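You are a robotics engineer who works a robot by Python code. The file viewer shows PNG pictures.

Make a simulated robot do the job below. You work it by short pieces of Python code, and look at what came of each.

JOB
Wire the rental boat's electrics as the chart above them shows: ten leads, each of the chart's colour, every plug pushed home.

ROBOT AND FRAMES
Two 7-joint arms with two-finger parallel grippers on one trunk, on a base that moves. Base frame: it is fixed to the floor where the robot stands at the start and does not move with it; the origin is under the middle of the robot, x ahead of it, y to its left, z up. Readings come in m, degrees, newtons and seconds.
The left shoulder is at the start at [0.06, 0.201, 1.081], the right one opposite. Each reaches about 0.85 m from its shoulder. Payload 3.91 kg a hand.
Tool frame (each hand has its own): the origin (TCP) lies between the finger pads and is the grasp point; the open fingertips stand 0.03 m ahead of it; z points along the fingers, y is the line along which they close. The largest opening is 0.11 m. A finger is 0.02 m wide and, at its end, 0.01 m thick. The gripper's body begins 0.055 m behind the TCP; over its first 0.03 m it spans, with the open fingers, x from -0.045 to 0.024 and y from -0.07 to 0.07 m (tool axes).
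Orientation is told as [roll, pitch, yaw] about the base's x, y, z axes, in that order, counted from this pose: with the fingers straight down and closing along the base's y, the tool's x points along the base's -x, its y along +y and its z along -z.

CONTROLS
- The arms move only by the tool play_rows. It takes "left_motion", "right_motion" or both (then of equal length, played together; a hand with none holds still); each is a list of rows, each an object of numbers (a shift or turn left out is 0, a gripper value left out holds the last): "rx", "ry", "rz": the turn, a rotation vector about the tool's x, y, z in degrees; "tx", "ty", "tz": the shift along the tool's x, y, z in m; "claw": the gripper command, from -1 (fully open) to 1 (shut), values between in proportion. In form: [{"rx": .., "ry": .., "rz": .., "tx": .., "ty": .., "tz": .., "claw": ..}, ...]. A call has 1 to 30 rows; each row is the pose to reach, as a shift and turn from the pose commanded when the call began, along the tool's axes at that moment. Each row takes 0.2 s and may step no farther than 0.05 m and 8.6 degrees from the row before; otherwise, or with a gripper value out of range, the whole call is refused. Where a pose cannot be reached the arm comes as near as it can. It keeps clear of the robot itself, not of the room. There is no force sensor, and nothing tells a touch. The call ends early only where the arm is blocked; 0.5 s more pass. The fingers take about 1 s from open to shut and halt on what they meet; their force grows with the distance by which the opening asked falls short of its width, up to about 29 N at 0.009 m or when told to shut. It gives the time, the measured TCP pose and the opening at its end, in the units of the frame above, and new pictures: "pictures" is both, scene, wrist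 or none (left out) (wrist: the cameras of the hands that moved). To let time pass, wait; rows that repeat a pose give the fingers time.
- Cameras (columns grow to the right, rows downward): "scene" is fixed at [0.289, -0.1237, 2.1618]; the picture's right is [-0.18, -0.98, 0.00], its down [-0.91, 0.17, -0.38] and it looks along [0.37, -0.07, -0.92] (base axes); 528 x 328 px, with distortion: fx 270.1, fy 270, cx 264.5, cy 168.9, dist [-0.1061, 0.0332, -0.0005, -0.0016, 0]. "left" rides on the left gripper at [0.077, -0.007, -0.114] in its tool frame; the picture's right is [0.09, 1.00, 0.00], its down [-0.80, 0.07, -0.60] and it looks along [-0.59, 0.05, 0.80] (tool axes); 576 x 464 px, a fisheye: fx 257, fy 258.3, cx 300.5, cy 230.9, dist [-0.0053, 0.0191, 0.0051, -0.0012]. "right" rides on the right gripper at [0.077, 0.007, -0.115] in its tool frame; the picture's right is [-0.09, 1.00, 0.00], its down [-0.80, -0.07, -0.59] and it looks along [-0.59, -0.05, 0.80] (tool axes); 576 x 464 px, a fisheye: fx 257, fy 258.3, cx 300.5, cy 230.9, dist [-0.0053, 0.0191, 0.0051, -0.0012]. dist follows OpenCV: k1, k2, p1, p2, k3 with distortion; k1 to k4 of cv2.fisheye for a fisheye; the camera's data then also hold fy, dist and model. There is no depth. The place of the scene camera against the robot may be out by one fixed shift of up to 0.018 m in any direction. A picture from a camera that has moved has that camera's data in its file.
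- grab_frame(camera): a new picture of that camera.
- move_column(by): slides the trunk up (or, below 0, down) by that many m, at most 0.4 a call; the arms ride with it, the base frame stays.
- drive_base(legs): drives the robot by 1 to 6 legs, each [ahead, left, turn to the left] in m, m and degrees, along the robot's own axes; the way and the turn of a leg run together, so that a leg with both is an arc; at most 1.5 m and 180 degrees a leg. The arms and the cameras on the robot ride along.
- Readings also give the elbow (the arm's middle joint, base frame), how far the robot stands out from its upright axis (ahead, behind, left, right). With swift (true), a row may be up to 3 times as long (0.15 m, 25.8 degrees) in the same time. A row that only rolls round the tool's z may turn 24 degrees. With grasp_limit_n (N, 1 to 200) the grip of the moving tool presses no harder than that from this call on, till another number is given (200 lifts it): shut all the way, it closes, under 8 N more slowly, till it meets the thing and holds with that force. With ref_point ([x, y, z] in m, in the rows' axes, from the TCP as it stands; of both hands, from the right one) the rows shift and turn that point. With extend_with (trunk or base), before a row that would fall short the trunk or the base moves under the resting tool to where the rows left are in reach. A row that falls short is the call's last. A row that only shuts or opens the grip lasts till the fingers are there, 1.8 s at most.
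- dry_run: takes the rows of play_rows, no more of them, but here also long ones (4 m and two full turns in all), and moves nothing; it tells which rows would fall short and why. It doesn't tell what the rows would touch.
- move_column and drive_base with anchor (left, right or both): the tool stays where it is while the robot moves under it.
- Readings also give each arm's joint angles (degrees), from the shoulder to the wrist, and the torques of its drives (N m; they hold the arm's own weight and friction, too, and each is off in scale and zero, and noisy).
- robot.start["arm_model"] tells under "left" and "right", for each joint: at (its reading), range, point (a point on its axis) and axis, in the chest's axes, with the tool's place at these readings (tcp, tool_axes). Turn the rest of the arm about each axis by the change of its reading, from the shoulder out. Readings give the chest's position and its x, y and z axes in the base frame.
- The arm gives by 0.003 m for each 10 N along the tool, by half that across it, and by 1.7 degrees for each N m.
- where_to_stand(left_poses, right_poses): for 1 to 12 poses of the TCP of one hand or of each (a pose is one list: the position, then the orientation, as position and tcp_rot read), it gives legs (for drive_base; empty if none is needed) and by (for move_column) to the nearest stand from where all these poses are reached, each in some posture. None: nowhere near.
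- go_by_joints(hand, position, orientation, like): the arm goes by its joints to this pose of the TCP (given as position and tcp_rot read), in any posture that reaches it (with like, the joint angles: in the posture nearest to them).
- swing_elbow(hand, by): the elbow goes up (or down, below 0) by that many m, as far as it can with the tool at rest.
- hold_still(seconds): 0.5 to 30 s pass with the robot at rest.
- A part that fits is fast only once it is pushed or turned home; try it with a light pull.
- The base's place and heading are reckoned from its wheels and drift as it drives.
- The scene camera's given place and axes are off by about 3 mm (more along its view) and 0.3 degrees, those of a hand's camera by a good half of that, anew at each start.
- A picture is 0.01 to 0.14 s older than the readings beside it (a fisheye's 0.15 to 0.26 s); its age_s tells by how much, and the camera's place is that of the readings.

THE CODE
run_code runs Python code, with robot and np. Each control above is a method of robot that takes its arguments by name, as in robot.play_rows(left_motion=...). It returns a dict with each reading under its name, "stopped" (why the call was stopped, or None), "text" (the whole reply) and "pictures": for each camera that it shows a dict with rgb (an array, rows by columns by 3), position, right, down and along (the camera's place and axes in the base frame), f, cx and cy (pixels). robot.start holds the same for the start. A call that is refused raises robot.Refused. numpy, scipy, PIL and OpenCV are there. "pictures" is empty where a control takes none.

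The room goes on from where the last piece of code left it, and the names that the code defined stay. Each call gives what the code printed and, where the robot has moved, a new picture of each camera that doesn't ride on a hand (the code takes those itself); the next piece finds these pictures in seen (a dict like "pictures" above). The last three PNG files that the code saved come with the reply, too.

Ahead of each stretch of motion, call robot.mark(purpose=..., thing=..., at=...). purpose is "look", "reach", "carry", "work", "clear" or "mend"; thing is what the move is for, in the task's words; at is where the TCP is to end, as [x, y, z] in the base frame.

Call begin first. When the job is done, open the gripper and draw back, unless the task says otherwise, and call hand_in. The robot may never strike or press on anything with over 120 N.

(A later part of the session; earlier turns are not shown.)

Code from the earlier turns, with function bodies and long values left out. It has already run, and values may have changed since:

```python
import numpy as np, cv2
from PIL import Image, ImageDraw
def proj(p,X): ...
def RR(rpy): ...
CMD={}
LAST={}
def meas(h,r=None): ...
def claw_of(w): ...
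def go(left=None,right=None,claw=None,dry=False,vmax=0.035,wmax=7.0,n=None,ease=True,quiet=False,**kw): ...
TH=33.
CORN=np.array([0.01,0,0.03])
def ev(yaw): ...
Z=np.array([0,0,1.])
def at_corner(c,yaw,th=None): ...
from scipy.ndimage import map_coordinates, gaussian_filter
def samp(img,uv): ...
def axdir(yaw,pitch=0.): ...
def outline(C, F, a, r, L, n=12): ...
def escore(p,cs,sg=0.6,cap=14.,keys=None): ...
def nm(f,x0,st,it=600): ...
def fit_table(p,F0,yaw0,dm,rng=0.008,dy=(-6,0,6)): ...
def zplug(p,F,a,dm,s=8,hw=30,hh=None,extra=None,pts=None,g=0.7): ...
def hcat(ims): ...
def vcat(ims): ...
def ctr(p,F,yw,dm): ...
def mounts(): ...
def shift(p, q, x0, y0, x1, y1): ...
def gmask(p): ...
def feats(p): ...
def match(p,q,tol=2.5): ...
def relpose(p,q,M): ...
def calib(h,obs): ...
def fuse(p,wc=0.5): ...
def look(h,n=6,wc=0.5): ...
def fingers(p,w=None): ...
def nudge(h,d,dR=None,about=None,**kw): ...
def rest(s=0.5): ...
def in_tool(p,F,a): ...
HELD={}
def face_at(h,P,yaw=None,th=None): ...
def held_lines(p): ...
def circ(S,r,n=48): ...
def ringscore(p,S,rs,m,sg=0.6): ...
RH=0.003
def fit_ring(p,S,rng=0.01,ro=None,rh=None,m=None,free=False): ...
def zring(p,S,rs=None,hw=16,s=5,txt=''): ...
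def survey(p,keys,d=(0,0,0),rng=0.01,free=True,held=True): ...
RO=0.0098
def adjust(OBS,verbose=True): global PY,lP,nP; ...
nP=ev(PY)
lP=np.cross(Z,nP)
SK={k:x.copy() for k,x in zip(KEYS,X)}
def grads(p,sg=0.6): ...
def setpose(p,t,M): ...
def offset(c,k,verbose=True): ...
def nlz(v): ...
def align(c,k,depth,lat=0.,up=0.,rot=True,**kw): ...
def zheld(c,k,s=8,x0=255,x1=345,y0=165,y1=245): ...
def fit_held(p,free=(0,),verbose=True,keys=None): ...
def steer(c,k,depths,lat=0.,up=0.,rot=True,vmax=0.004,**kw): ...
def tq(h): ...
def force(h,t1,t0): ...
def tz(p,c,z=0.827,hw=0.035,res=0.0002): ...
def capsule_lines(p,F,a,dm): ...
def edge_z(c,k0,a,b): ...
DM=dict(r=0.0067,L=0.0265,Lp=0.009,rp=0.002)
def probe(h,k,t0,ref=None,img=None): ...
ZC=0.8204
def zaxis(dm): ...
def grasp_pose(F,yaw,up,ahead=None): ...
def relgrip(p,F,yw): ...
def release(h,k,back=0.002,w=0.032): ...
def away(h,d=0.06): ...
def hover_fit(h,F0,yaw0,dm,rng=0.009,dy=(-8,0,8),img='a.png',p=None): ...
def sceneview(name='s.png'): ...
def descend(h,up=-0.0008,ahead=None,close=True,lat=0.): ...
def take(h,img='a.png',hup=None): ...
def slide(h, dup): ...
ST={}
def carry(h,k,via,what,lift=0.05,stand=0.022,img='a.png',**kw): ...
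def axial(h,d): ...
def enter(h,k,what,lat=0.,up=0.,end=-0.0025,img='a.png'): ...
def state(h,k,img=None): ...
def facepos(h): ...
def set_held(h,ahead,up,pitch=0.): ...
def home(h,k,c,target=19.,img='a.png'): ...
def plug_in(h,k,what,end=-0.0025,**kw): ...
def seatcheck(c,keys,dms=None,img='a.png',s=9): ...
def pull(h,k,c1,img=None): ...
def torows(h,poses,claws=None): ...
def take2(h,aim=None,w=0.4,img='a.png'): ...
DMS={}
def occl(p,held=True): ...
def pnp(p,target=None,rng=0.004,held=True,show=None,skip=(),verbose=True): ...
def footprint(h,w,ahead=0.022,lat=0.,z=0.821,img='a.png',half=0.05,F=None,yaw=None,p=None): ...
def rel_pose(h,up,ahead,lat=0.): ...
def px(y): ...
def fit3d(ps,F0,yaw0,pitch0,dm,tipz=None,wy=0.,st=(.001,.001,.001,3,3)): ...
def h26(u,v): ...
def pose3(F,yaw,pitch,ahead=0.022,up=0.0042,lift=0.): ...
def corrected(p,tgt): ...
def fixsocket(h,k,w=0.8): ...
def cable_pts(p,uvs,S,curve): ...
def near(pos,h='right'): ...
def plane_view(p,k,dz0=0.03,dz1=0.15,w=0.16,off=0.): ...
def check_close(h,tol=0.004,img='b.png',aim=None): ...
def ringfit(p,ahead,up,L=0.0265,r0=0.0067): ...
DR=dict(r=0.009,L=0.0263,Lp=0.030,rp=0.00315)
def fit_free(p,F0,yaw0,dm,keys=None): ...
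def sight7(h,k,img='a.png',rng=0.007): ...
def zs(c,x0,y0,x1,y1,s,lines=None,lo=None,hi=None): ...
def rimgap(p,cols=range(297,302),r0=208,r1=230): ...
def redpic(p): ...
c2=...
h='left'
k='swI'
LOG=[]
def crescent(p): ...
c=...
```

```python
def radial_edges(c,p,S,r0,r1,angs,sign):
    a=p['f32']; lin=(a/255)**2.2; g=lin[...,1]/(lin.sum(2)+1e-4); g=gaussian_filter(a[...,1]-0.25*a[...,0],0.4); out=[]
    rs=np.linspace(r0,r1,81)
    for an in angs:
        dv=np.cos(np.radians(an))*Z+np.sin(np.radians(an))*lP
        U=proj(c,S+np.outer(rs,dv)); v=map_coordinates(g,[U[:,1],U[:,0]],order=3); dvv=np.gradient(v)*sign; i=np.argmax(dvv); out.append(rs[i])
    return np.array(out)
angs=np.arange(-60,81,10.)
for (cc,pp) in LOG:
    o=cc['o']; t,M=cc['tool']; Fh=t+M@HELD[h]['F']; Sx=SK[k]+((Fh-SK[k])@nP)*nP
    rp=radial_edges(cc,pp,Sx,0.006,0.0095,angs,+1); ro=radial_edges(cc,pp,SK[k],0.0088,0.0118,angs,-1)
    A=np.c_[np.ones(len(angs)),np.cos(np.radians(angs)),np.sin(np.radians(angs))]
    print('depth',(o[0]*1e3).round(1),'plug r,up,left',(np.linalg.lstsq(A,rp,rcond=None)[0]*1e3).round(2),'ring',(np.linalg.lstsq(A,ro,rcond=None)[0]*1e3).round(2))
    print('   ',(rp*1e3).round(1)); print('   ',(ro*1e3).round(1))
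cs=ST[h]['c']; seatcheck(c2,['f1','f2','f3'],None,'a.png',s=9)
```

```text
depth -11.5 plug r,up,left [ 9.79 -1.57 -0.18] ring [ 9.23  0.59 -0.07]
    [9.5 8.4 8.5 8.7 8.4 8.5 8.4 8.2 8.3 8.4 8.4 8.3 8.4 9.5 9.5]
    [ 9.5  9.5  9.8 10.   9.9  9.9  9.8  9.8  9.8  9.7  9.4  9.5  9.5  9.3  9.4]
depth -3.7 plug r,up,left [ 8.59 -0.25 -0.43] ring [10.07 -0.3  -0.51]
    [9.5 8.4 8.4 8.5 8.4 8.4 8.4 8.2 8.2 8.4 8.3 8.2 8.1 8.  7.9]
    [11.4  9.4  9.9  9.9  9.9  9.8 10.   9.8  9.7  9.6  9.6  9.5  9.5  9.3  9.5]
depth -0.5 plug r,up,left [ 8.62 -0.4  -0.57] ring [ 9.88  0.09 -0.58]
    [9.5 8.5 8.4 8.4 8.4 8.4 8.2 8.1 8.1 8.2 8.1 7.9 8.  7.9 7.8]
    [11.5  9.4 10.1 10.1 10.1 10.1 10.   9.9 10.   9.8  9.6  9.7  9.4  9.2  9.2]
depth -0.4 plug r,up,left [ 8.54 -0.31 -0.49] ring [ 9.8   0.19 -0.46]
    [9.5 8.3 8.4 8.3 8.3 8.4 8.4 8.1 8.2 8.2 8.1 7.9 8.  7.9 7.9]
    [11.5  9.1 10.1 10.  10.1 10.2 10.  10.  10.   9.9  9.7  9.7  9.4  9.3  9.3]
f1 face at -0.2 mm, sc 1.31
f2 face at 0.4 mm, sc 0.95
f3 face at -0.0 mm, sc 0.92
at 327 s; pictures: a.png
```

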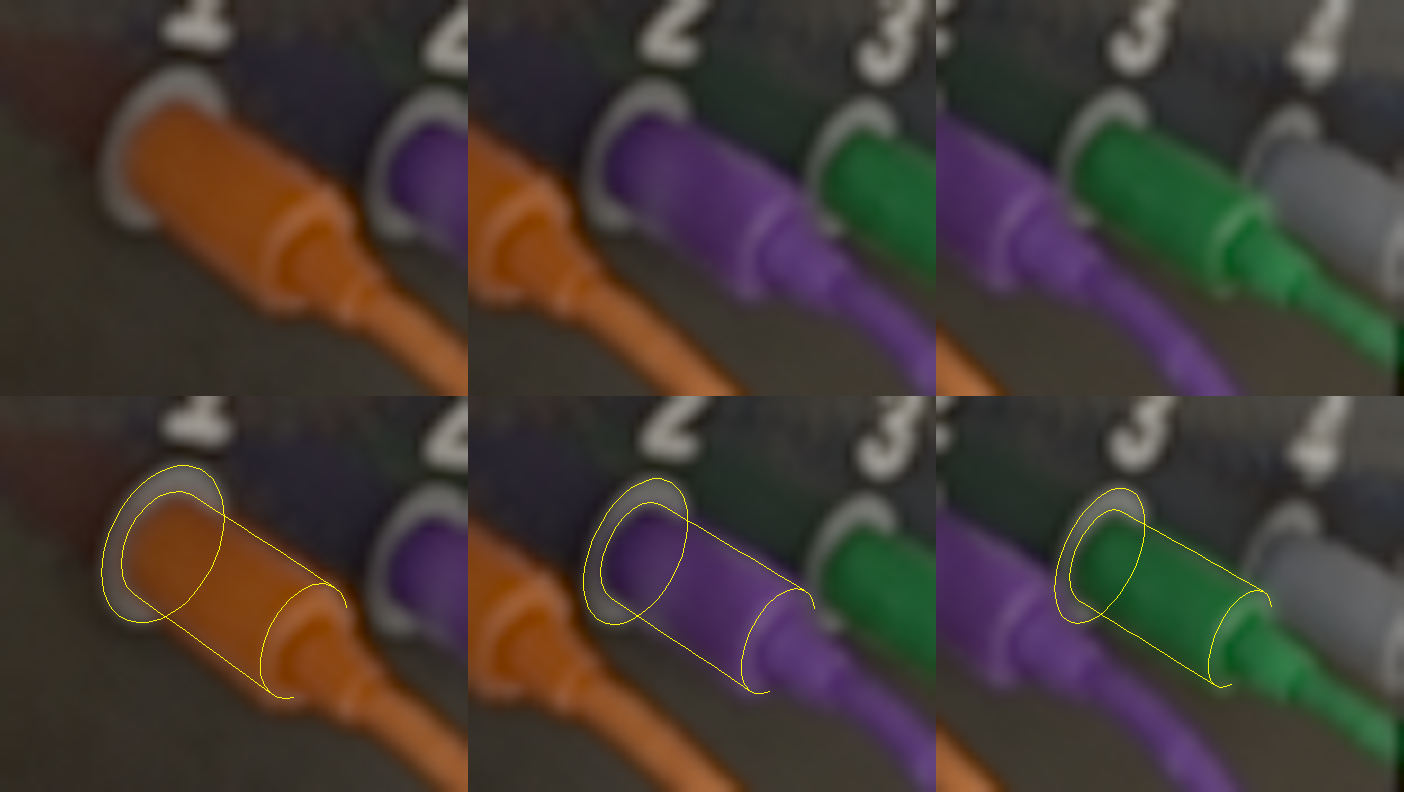

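```python
def lightpull(h,k,c1,img=None,extra=0.0022):
    e=CMD[h][0]-meas(h)[0]
    nudge(h,-(e@nP+extra)*nP,ease=False,n=3,quiet=True); rest(); c2=state(h,k,img)
    print('moved under the pull %.2f mm'%((c2['o'][0]-c1['o'][0])*1e3)); return c2
c3=lightpull(h,k,c); p=look(h,8); print(crescent(p))
sceneview(); Image.fromarray(p['rgb'][::-1,::-1]).resize((1152,928),Image.LANCZOS).save('b.png')
```

```text
face-socket [-0.44 -0.12 -0.39] ang [-0.04 -0.24] force [0.6 0.5 4.1] n 6 slip [-0.13 -0.94]
moved under the pull -0.04 mm
[-8. -8. -8. -8. -8. -8. -8. -8. -8. -7. -7. -6. -3.  6. 12.  7. -2. -6. -7. -5.  3. 13. 18. 20. 22. 23. 25.]
at 328 s; pictures: scene, s.png, b.png
```

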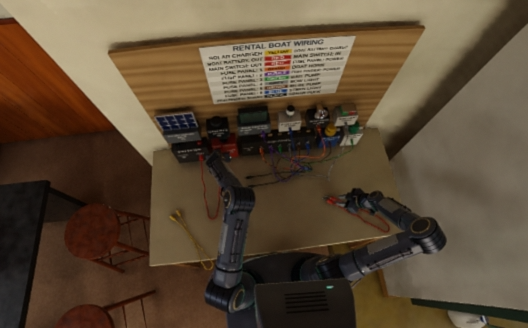

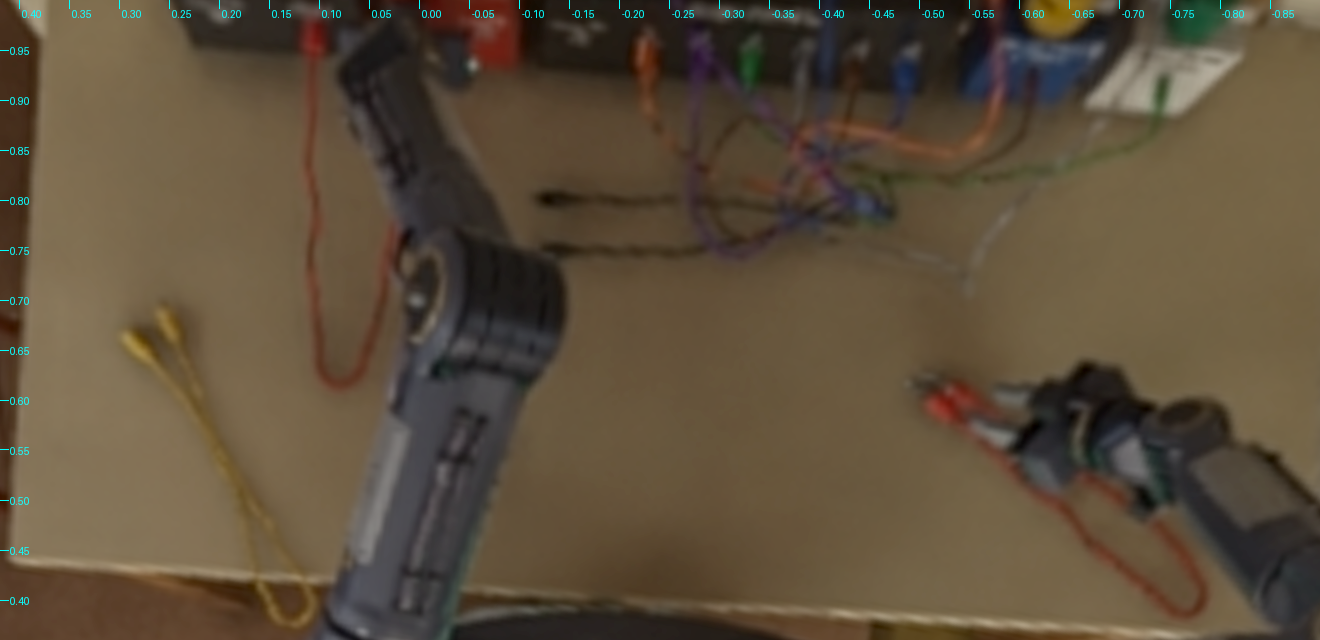

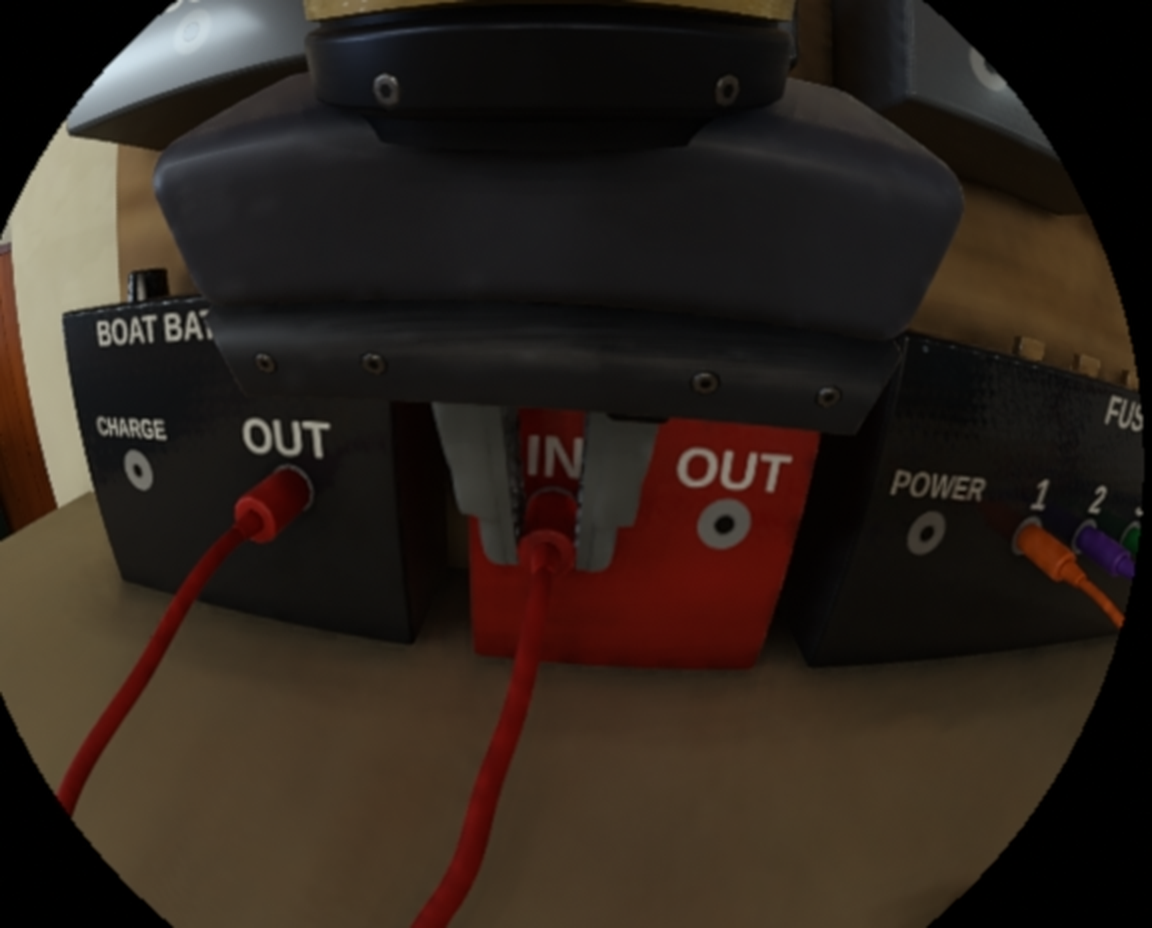

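```python
h='left'
nudge(h,-0.0025*nP,ease=False,n=1,quiet=True); rest(); c4=state(h,k)
if c4['o'][0]-c3['o'][0]>-0.0006:
    robot.mark(purpose='clear',thing='red lead at MAIN SWITCH IN',at=away(h)[0].tolist())
    release(h,'swI',back=0.003,w=0.034); DMS['swI']=DR
    F0=np.array([0.70,0.265,zaxis(DM)]); yw=22
    end=at_corner(np.array([F0[0],F0[1],ZC+0.045])-0.04*ev(yw),yw)
    wps=[away(h,0.07),at_corner((0.72,0.15,0.94),10),end]
    d=go(left=wps,dry=True)
    if 'every row is in reach' in d['text']:
        robot.mark(purpose='reach',thing='yellow lead, plug for BATTERY CHARGE',at=end[0].tolist())
        go(left=wps,claw={h:lambda n:[claw_of(0.034)]*4+[claw_of(0.027)]*(n-4)}); rest()
        hover_fit(h,F0,yw,DM,rng=0.012)
```

```text
face-socket [-0.46 -0.13 -0.3 ] ang [-0.06  0.12] force [-6.6  1.   5.6] n 6 slip [-0.06 -0.48]
open 0.0343
14 rows: every row is in reach
left t=333.4 [0.656  0.2472 0.8967] [  0.2 -33.2  21.6] err mm [0.5 0.2 0.7] w 0.0274 q [40.1, 34.3, 8.3, 117.8, 33.2, -19.1, -55.2] el [0.4169, 0.239, 1.3446] stop None
plug [0.697  0.2595 0.8247] 22.3 sc 1.53 ahead,left,up,dyaw [35.4 -4.3 43.6  0.7]
at 334 s; pictures: scene, a.png
```

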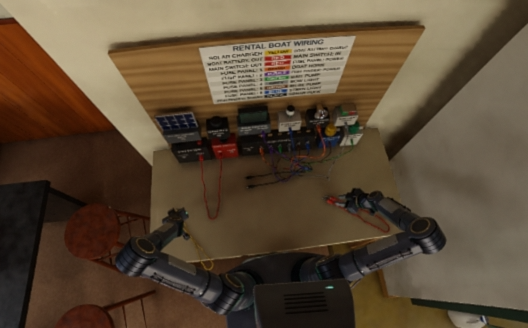

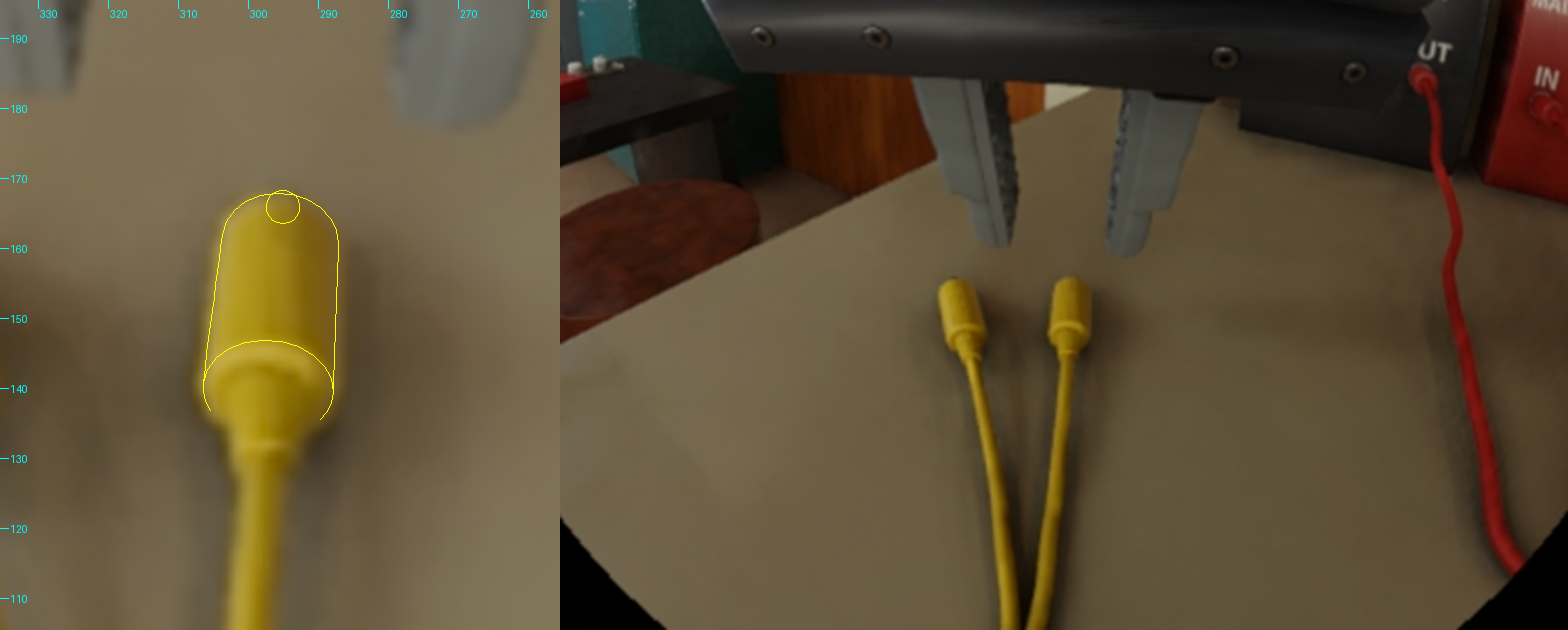

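```python
h='left'
descend(h,up=-0.0003,ahead=0.022,close=True); rest()
p=take2(h,0.022,img='b.png'); fit_held(p,(0,1))
B=RR([0,-TH,0]).T; ah=(B.T@(HELD[h]['F']-CORN))[0]
if 0.0195<ah<0.0245 and 0.009<LAST['r']['left_grip_width']<0.014:
    HELD[h]['F'][1]=0.0003
    c=carry(h,'batL',[(0.80,0.215,0.885,5),(0.87,0.19,0.888,-3)],'yellow lead to BATTERY CHARGE',lift=0.035,stand=0.022)
```

```text
force [-2.6 -1.   4.4]
left t=335.8 [0.6702 0.2488 0.851 ] [ -0.1 -32.7  22.8] err mm [ 0.5  0.9 -1.1] w 0.0122 q [42.8, 43.1, 11.0, 113.0, 31.1, -23.1, -54.6] el [0.4396, 0.2607, 1.2975] stop None
force [ 0.1 -0.4  1. ]
held: face from corner [20.5  0.   4.2] corner z 0.8204 sc 1.37
held [21.1  0.   3.9]
held fit (0, 1) [-0.17  0.46] sc 1.45 (from 1.36)
10 rows: every row is in reach
left t=338.9 [0.905  0.1904 0.9128] [  0.1 -33.3  -3.4] err mm [ 1.5  0.  -1.8] w 0.0122 q [3.7, 60.0, -28.7, 65.1, 40.1, 24.8, -52.0] el [0.5599, 0.1067, 1.2721] stop None
pnp d [-2.6 -1.1 -0.7] [ 0.09 -0.   -0.09] sd [0.8 0.3 0.4] batL(-0.0,-0.0) swO(0.0,0.0)
face-socket (in,left,up) mm [-21.71  -1.21  -1.37] yaw,pitch [-0.25  0.28]
held fit (0, 1) [-0.43 -0.01] sc 1.38 (from 1.38)
held fit (0, 1, 3) [0.33 0.05 0.94] sc 1.39 (from 1.38)
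at 339 s; pictures: scene, b.png, a.png
```

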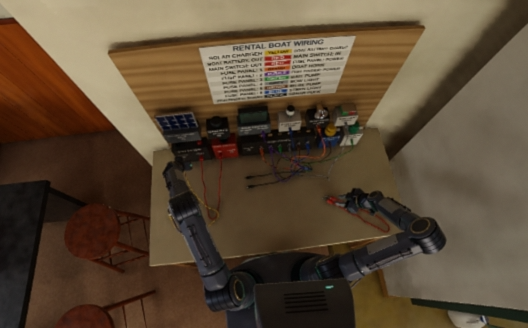

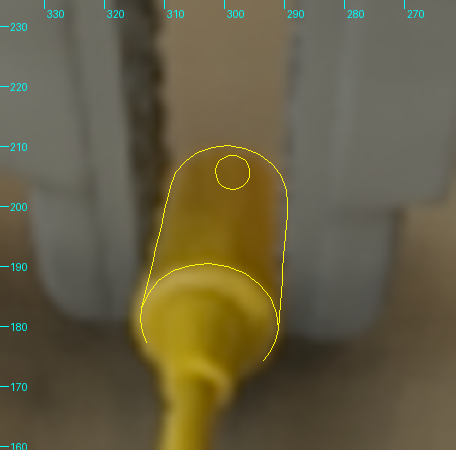

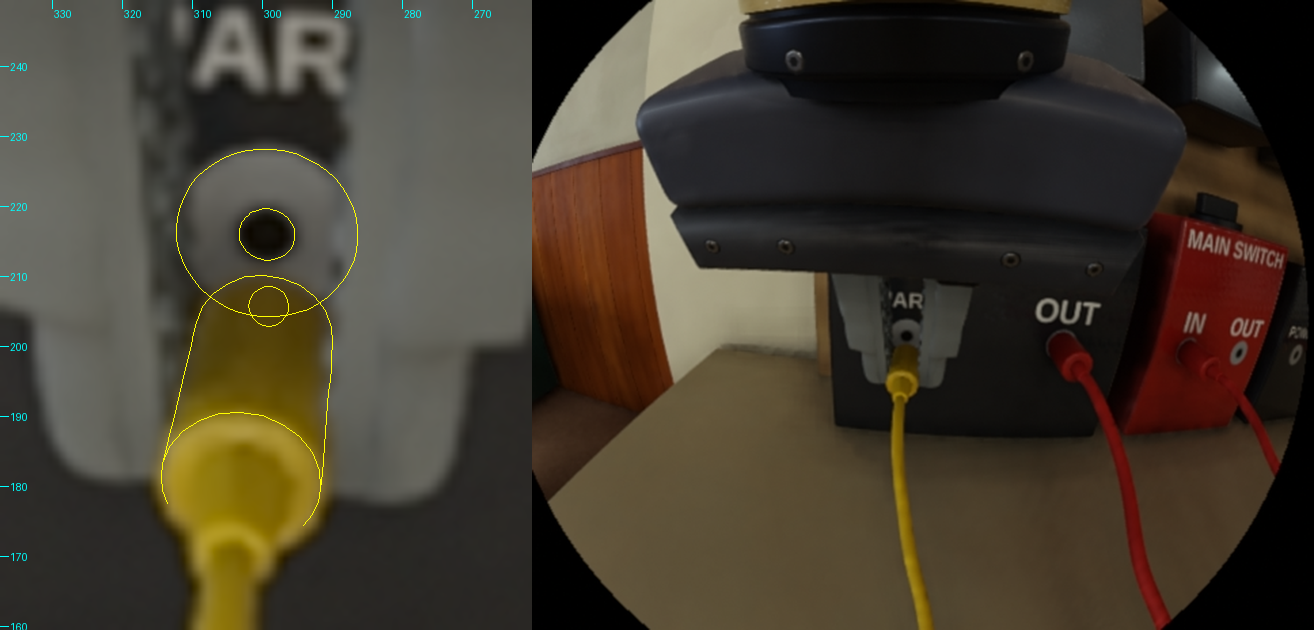

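```python
h='left'; k='batL'
seatcheck(c,['batR','swI'],{'batR':DR,'swI':DR},'b.png',s=12)
slide(h,0.00012); HELD[h]['F'][1]=0.0003
c=enter(h,k,'yellow lead to BATTERY CHARGE',end=-0.003)
```

```text
batR face at -0.8 mm, sc 1.27
swI face at -0.4 mm, sc 0.67
held [20.8  0.   4. ]
left t=340.5 [0.9214 0.1892 0.9152] [  0.2 -32.5  -3.3] err mm [-1.2 -1.2 -0.8] w 0.0121 q [3.1, 63.1, -31.5, 58.8, 38.8, 29.1, -47.5] el [0.5712, 0.0971, 1.2608] stop None
face-socket [-5.45 -0.33  0.22] ang [-0.21 -0.56] force [2.7 0.3 1.1] n 1 slip [-0.09  2.59]
at 341 s; pictures: scene, b.png, a.png
```

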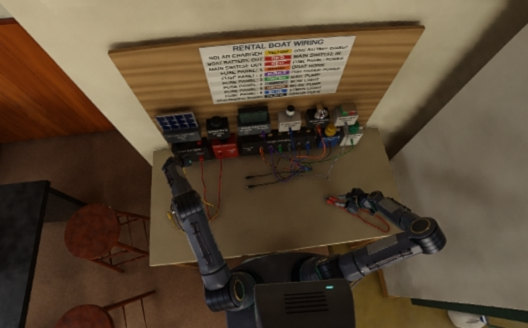

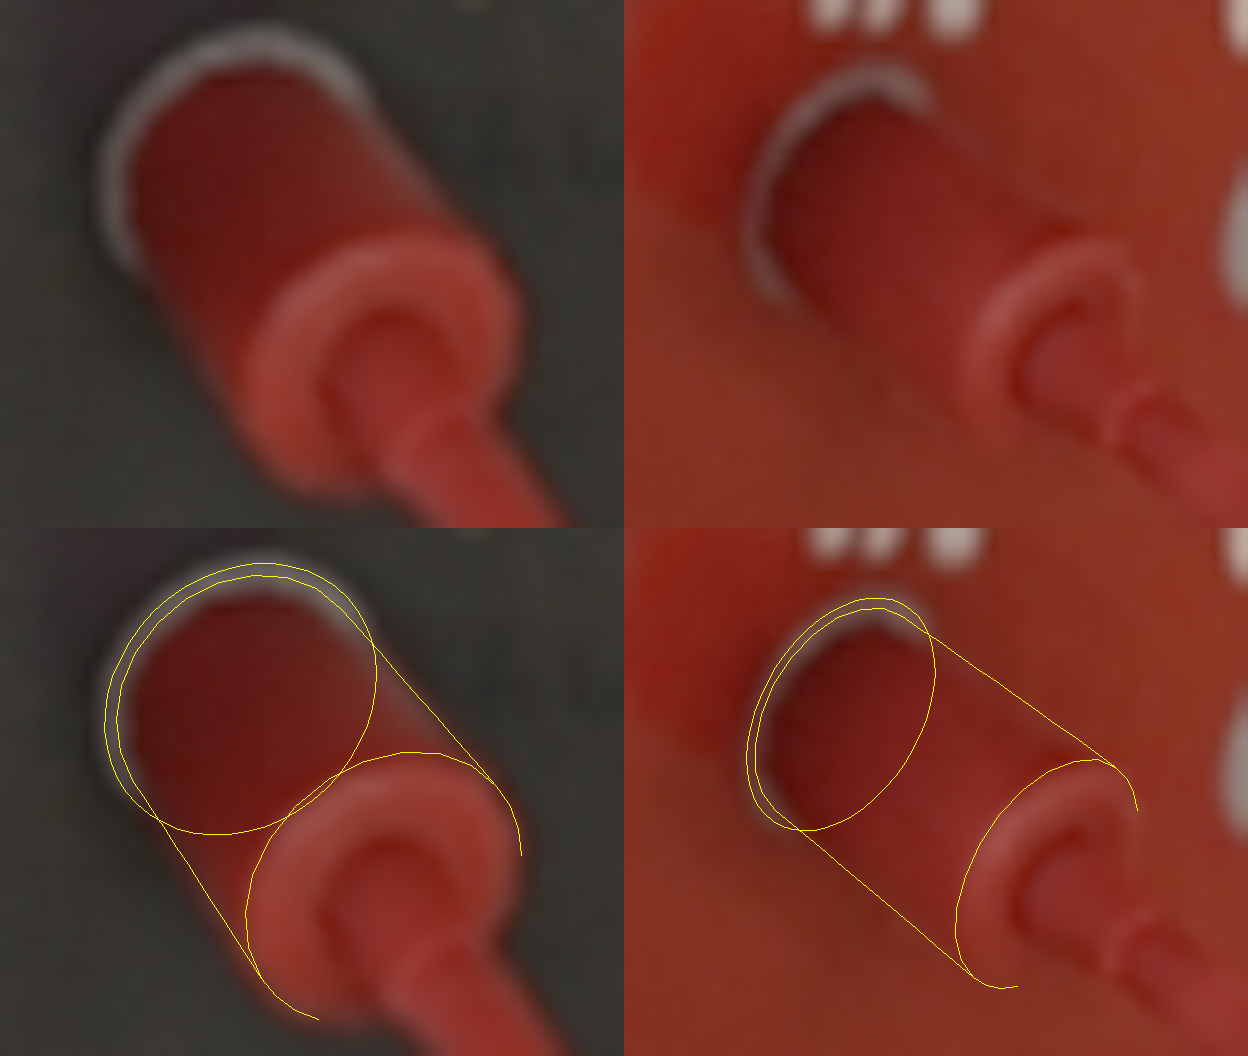

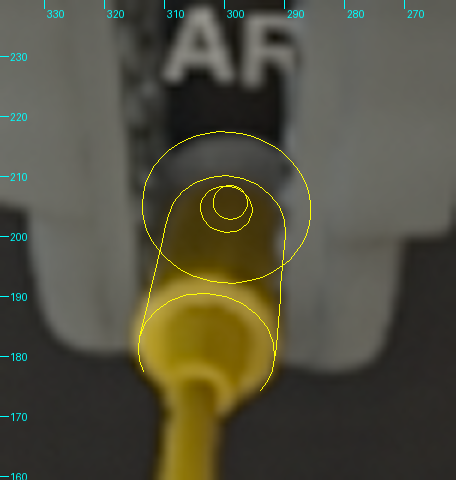

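```python
p=look(h,10); c0=ST[h]['c']
hcat([zs(c0,280,160,322,232,10),zs(dict(c,f32=p['f32']),280,160,322,232,10),zs(dict(c,f32=p['f32']),280,160,322,232,10,lines=held_lines(c)+[proj(c,circ(SK[k],r)) for r in (RO,RH)])]).save('a.png')
fit_held(p,(0,1,3)); fit_held(p,(1,2,3)); fit_held(ST[h]['p'],(1,2,3)); print((CMD[h][0]-meas(h)[0])*1e3)
```

```text
held fit (0, 1, 3) [1.52 0.37 3.51] sc 1.31 (from 1.21)
held fit (1, 2, 3) [ 0.1  -0.1  -3.25] sc 1.43 (from 1.21)
held fit (1, 2, 3) [0.   0.14 0.83] sc 1.39 (from 1.38)
[0.8823 1.1916 0.8303]
at 341 s; pictures: a.png
```

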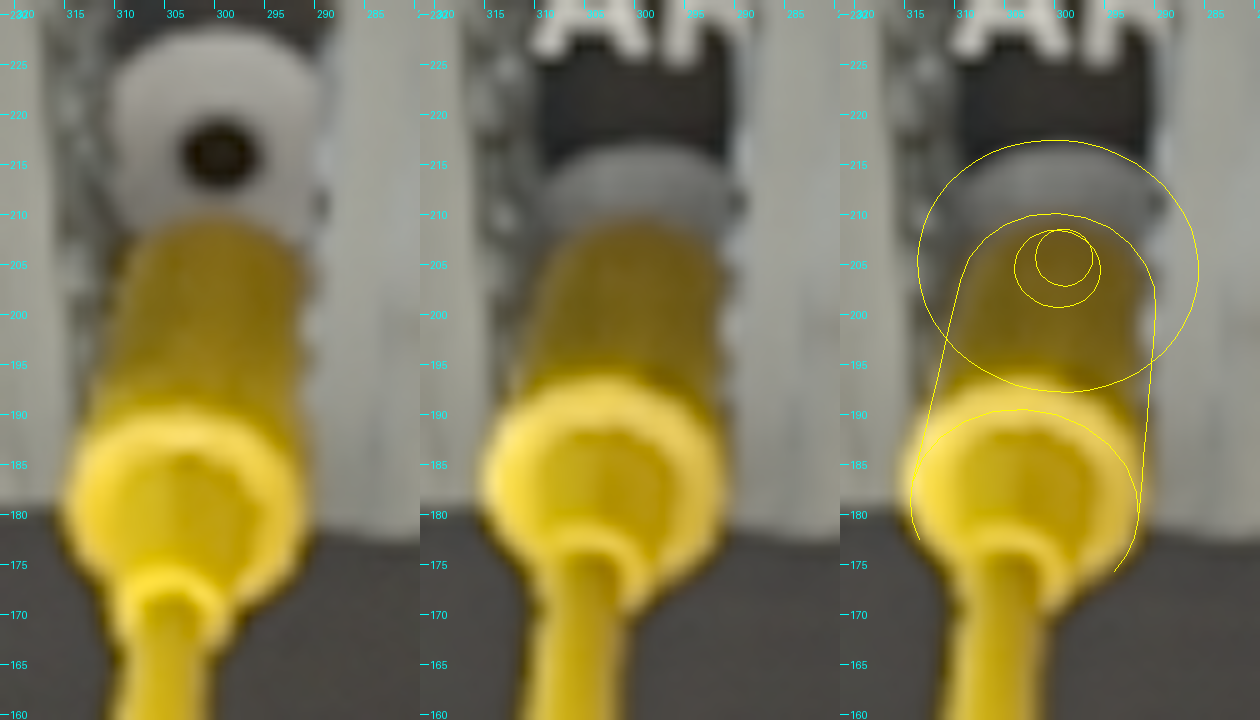

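```python
nudge(h,0.0105*nP-0.0008*Z,ease=False,n=4,quiet=True); rest(); c1=state(h,k); p1=look(h,10)
print((CMD[h][0]-meas(h)[0])*1e3)
hcat([zs(dict(c,f32=p['f32']),280,160,322,232,10),zs(dict(c1,f32=p1['f32']),280,160,322,232,10),zs(dict(c1,f32=p1['f32']),280,160,322,232,10,lines=held_lines(c1)+[proj(c1,circ(SK[k],r)) for r in (RO,)])]).save('a.png')
```

```text
face-socket [ 0.96  0.19 -0.08] ang [-0.05 -0.96] force [13.6  1.9 -3.5] n 1 slip [-0.11  2.51]
[ 5.0664 -0.5876  0.6303]
at 343 s; pictures: scene, a.png
```

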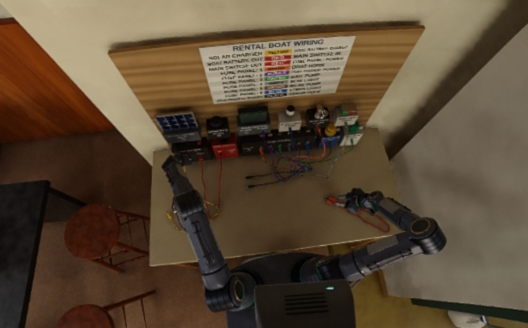

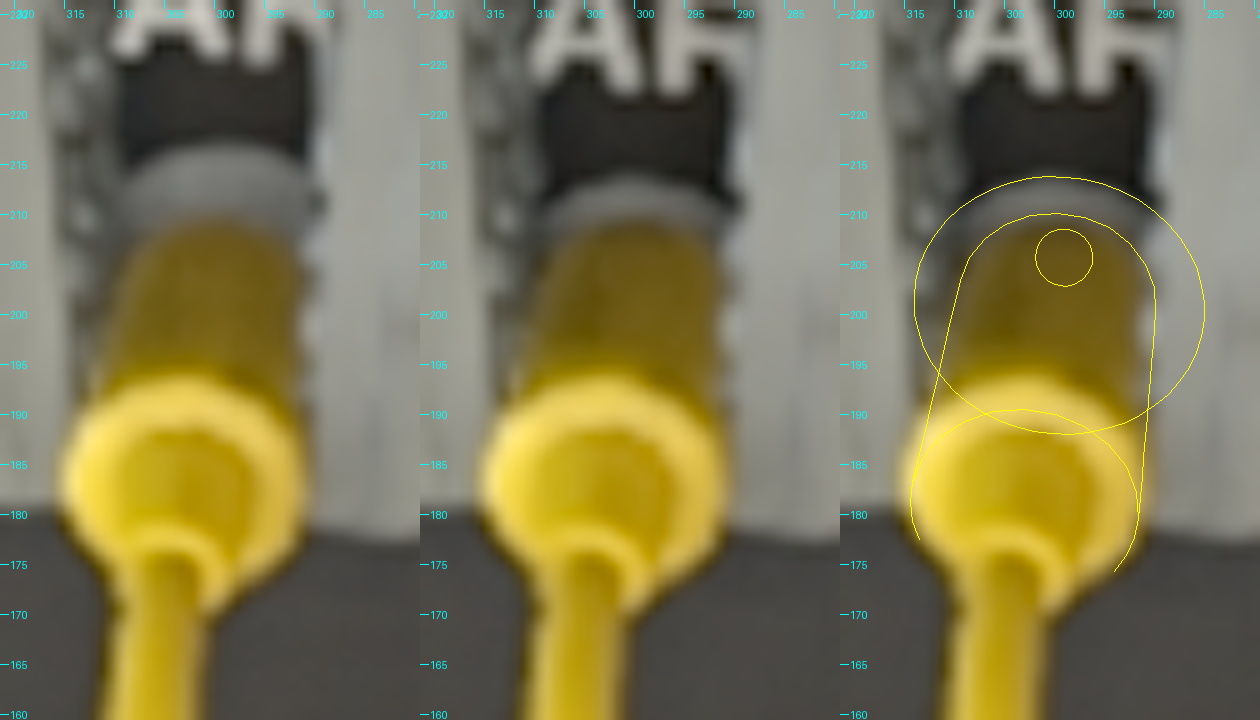

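```python
nudge(h,0.0015*nP-0.0005*Z,ease=False,n=1,quiet=True); rest(); c2=state(h,k); p2=look(h,10)
c3=lightpull(h,k,c2,extra=0.0035); p3=look(h,10)
hcat([zs(dict(c1,f32=q['f32']),280,160,322,232,10) for q in (p1,p2,p3)]).save('a.png'); sceneview()
```

```text
face-socket [ 0.79  0.34 -0.08] ang [-0.   -1.28] force [13.5  1.   1.8] n 1 slip [-0.1  2.5]
face-socket [-0.04  0.62  0.37] ang [0.35 0.04] force [-5.2 -0.   3. ] n 1 slip [-0.12  2.54]
moved under the pull -0.84 mm
at 345 s; pictures: scene, a.png, s.png
```

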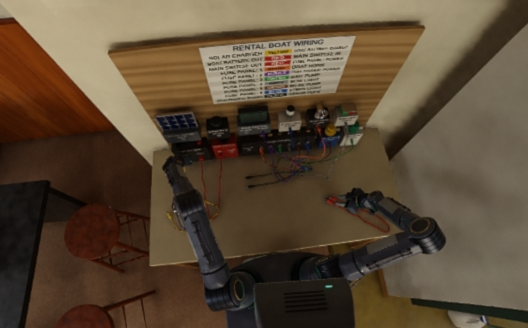

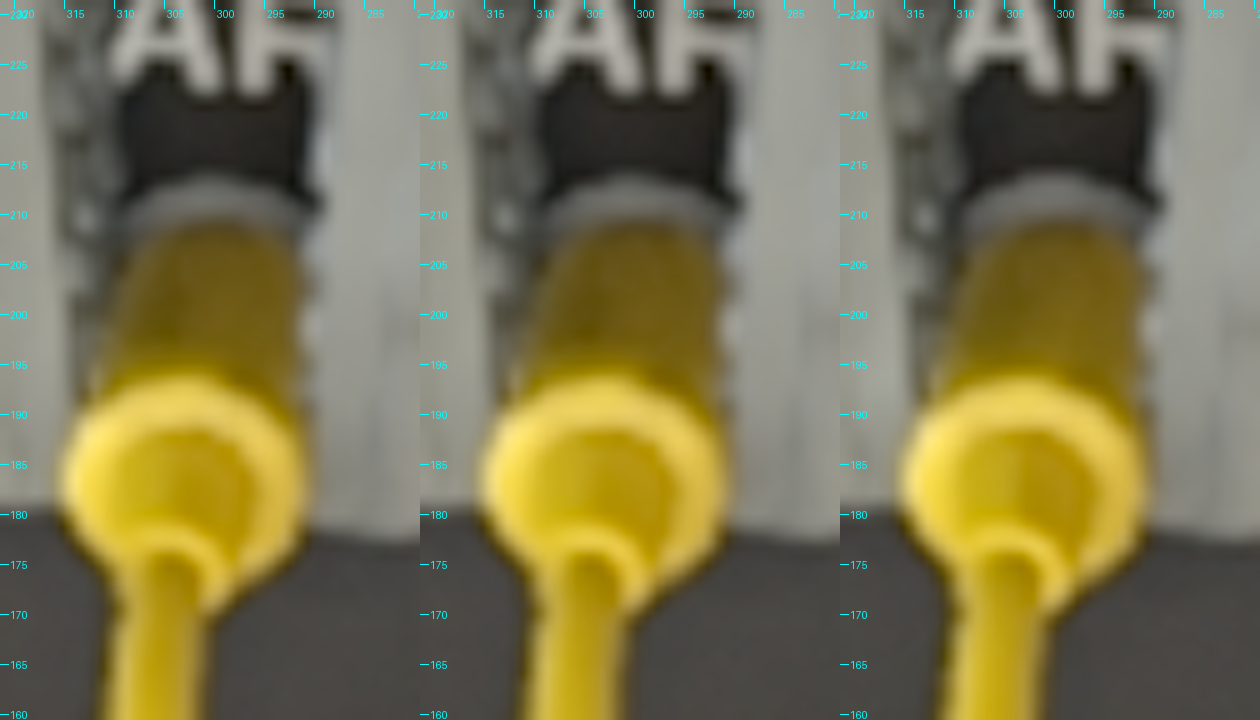

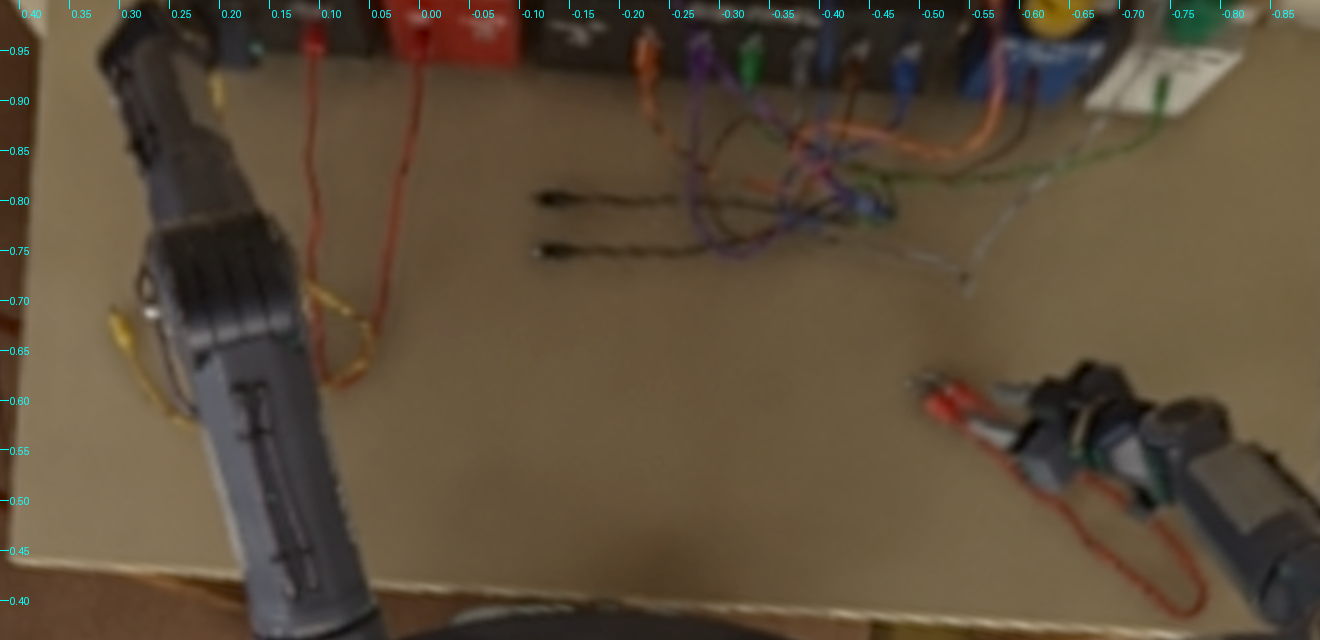

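```python
h='left'
robot.mark(purpose='clear',thing='yellow lead at BATTERY CHARGE',at=away(h)[0].tolist())
release(h,'batL',back=0.003,w=0.03)
F0=np.array([0.691,0.309,zaxis(DM)]); yw=27
end=at_corner(np.array([F0[0],F0[1],ZC+0.045])-0.04*ev(yw),yw)
wps=[away(h,0.06),at_corner((0.74,0.26,0.915),15),end]
d=go(left=wps,dry=True)
if 'every row is in reach' in d['text']:
    robot.mark(purpose='reach',thing='yellow lead, plug for SOLAR CHARGER OUT',at=end[0].tolist())
    go(left=wps); rest()
    hover_fit(h,F0,yw,DM,rng=0.012)
```

```text
open 0.0304
12 rows: every row is in reach
left t=349.1 [0.6489 0.2881 0.8956] [  0.1 -33.3  27. ] err mm [ 0.6  0.9 -0.4] w 0.0304 q [43.0, 33.9, 6.6, 114.6, 33.8, -16.5, -54.2] el [0.4077, 0.2464, 1.3408] stop None
plug [0.6887 0.3064 0.8247] 21.6 sc 1.67 ahead,left,up,dyaw [35.9  0.  44.4 -5.4]
at 350 s; pictures: scene, a.png
```

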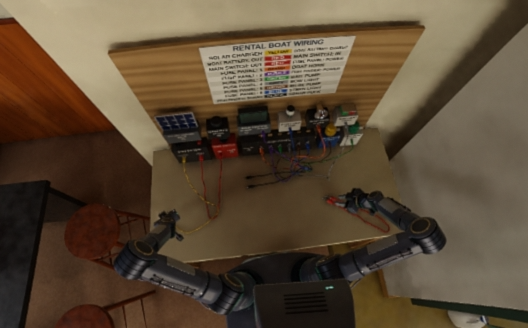

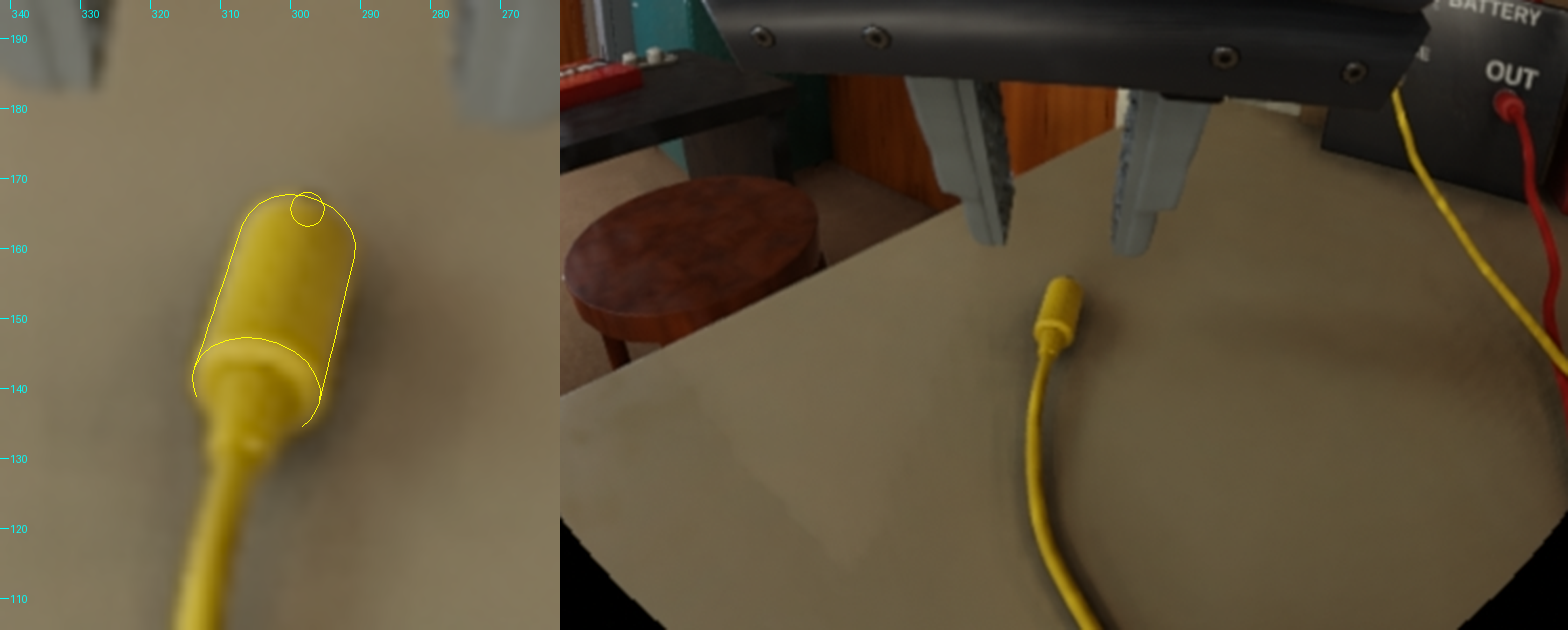

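```python
h='left'
descend(h,up=-0.0005,ahead=0.0225,close=True); rest()
p=take2(h,0.022,img='b.png'); fit_held(p,(0,1)); fit_held(p,(1,2,3))
B=RR([0,-TH,0]).T; ah=(B.T@(HELD[h]['F']-CORN))[0]
if 0.0195<ah<0.0245 and 0.009<LAST['r']['left_grip_width']<0.014:
    HELD[h]['F'][1]=0.0003
    c=carry(h,'solar',[(0.77,0.245,0.99,8),(0.86,0.155,1.062,-3)],'yellow lead to SOLAR CHARGER OUT',lift=0.04,stand=0.022)
    if c is not None: fit_held(ST[h]['p'],(1,2,3))
```

```text
force [-1.  -0.9  2.5]
left t=351.5 [0.6605 0.2955 0.851 ] [  0.2 -32.9  21.5] err mm [ 0.7  0.9 -0.1] w 0.0129 q [50.0, 42.1, 11.9, 109.1, 25.5, -16.6, -56.1] el [0.4151, 0.2797, 1.2967] stop None
force [-2.2 -0.6  3.1]
held: face from corner [22.5  0.   4.2] corner z 0.8194 sc 1.35
held [22.3  0.   4.3]
held fit (0, 1) [0.12 0.42] sc 1.42 (from 1.36)
held fit (1, 2, 3) [0.44 0.52 1.04] sc 1.42 (from 1.36)
14 rows: every row is in reach
left t=355.3 [0.8997 0.1452 1.0953] [  0.1 -33.1  -3.6] err mm [-0.5  0.   0.6] w 0.0128 q [-13.8, 45.9, -41.7, 64.7, 28.2, 41.9, -33.0] el [0.5062, 0.0576, 1.3621] stop None
pnp d [-2.2 -2.  -0.6] [-0.01 -0.16 -0.05] sd [0.4 0.2 0.2] swO(0.0,-0.1) fP(0.0,0.0) solar(-0.0,0.0) puck(0.0,0.0) fiL(-0.0,0.0) batL(-0.1,-0.0) f1(0.2,-0.1)
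face-socket (in,left,up) mm [-21.94  -1.44   0.52] yaw,pitch [-0.38  0.33]
held fit (0, 1) [ 0.04 -0.13] sc 1.33 (from 1.32)
held fit (0, 1, 3) [ 1.24 -0.09  1.52] sc 1.34 (from 1.32)
held fit (1, 2, 3) [-0.11  0.55  1.24] sc 1.34 (from 1.32)
at 357 s; pictures: scene, b.png, a.png
```

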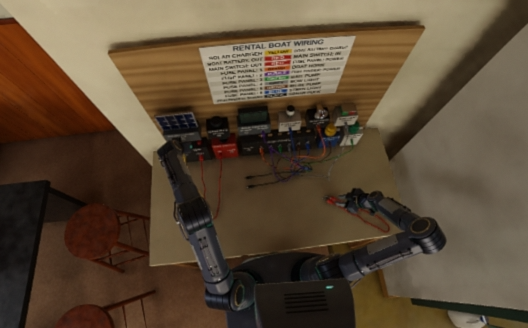

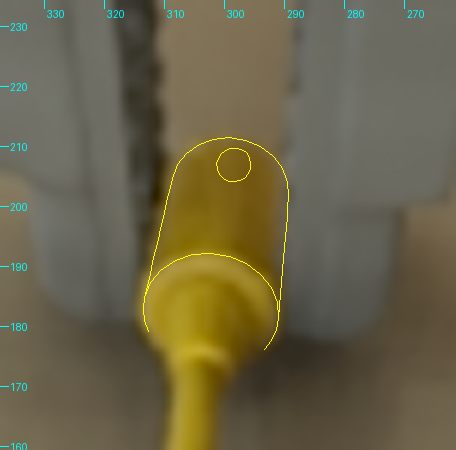

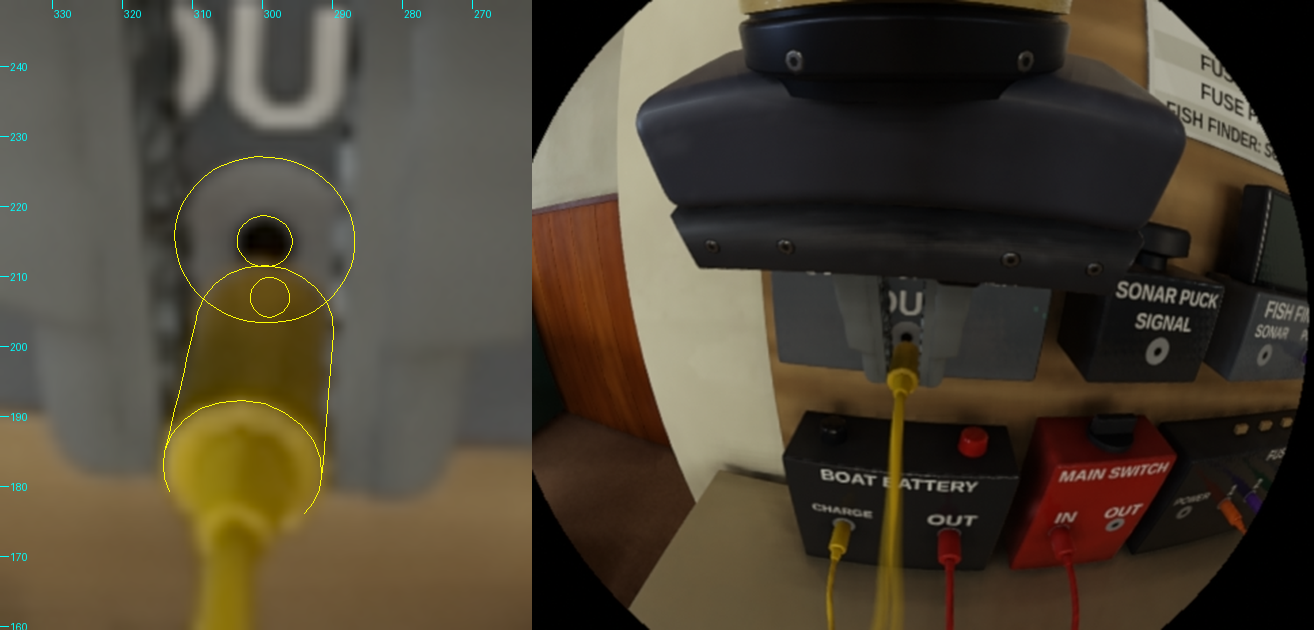

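```python
h='left'; k='solar'
seatcheck(c,['batL','batR','swI'],{'batR':DR,'swI':DR},'b.png',s=9)
c=enter(h,k,'yellow lead to SOLAR CHARGER OUT',end=-0.003); p=look(h,8); print((CMD[h][0]-meas(h)[0])*1e3)
hcat([zs(ST[h]['c'],280,160,322,232,10),zs(dict(c,f32=p['f32']),280,160,322,232,10),zs(dict(c,f32=p['f32']),280,160,322,232,10,lines=held_lines(c)+[proj(c,circ(SK[k],r)) for r in (RO,RH)])]).save('a.png')
```

```text
batL face at 1.8 mm, sc 1.76
batR face at 0.4 mm, sc 1.48
swI face at 0.2 mm, sc 0.63
left t=358.4 [0.9183 0.1454 1.0949] [  0.2 -32.3  -2.9] err mm [-1.1  0.1  0.6] w 0.0128 q [-12.3, 49.7, -42.0, 58.0, 27.8, 45.4, -30.0] el [0.5218, 0.0533, 1.3453] stop None
face-socket [-4.98 -0.43 -0.42] ang [ 0.24 -0.55] force [ 5.5 -0.3 -0.4] n 5 slip [ 0.1  -0.06]
[ 0.9803 -0.0526 -0.4697]
at 359 s; pictures: scene, b.png, a.png
```

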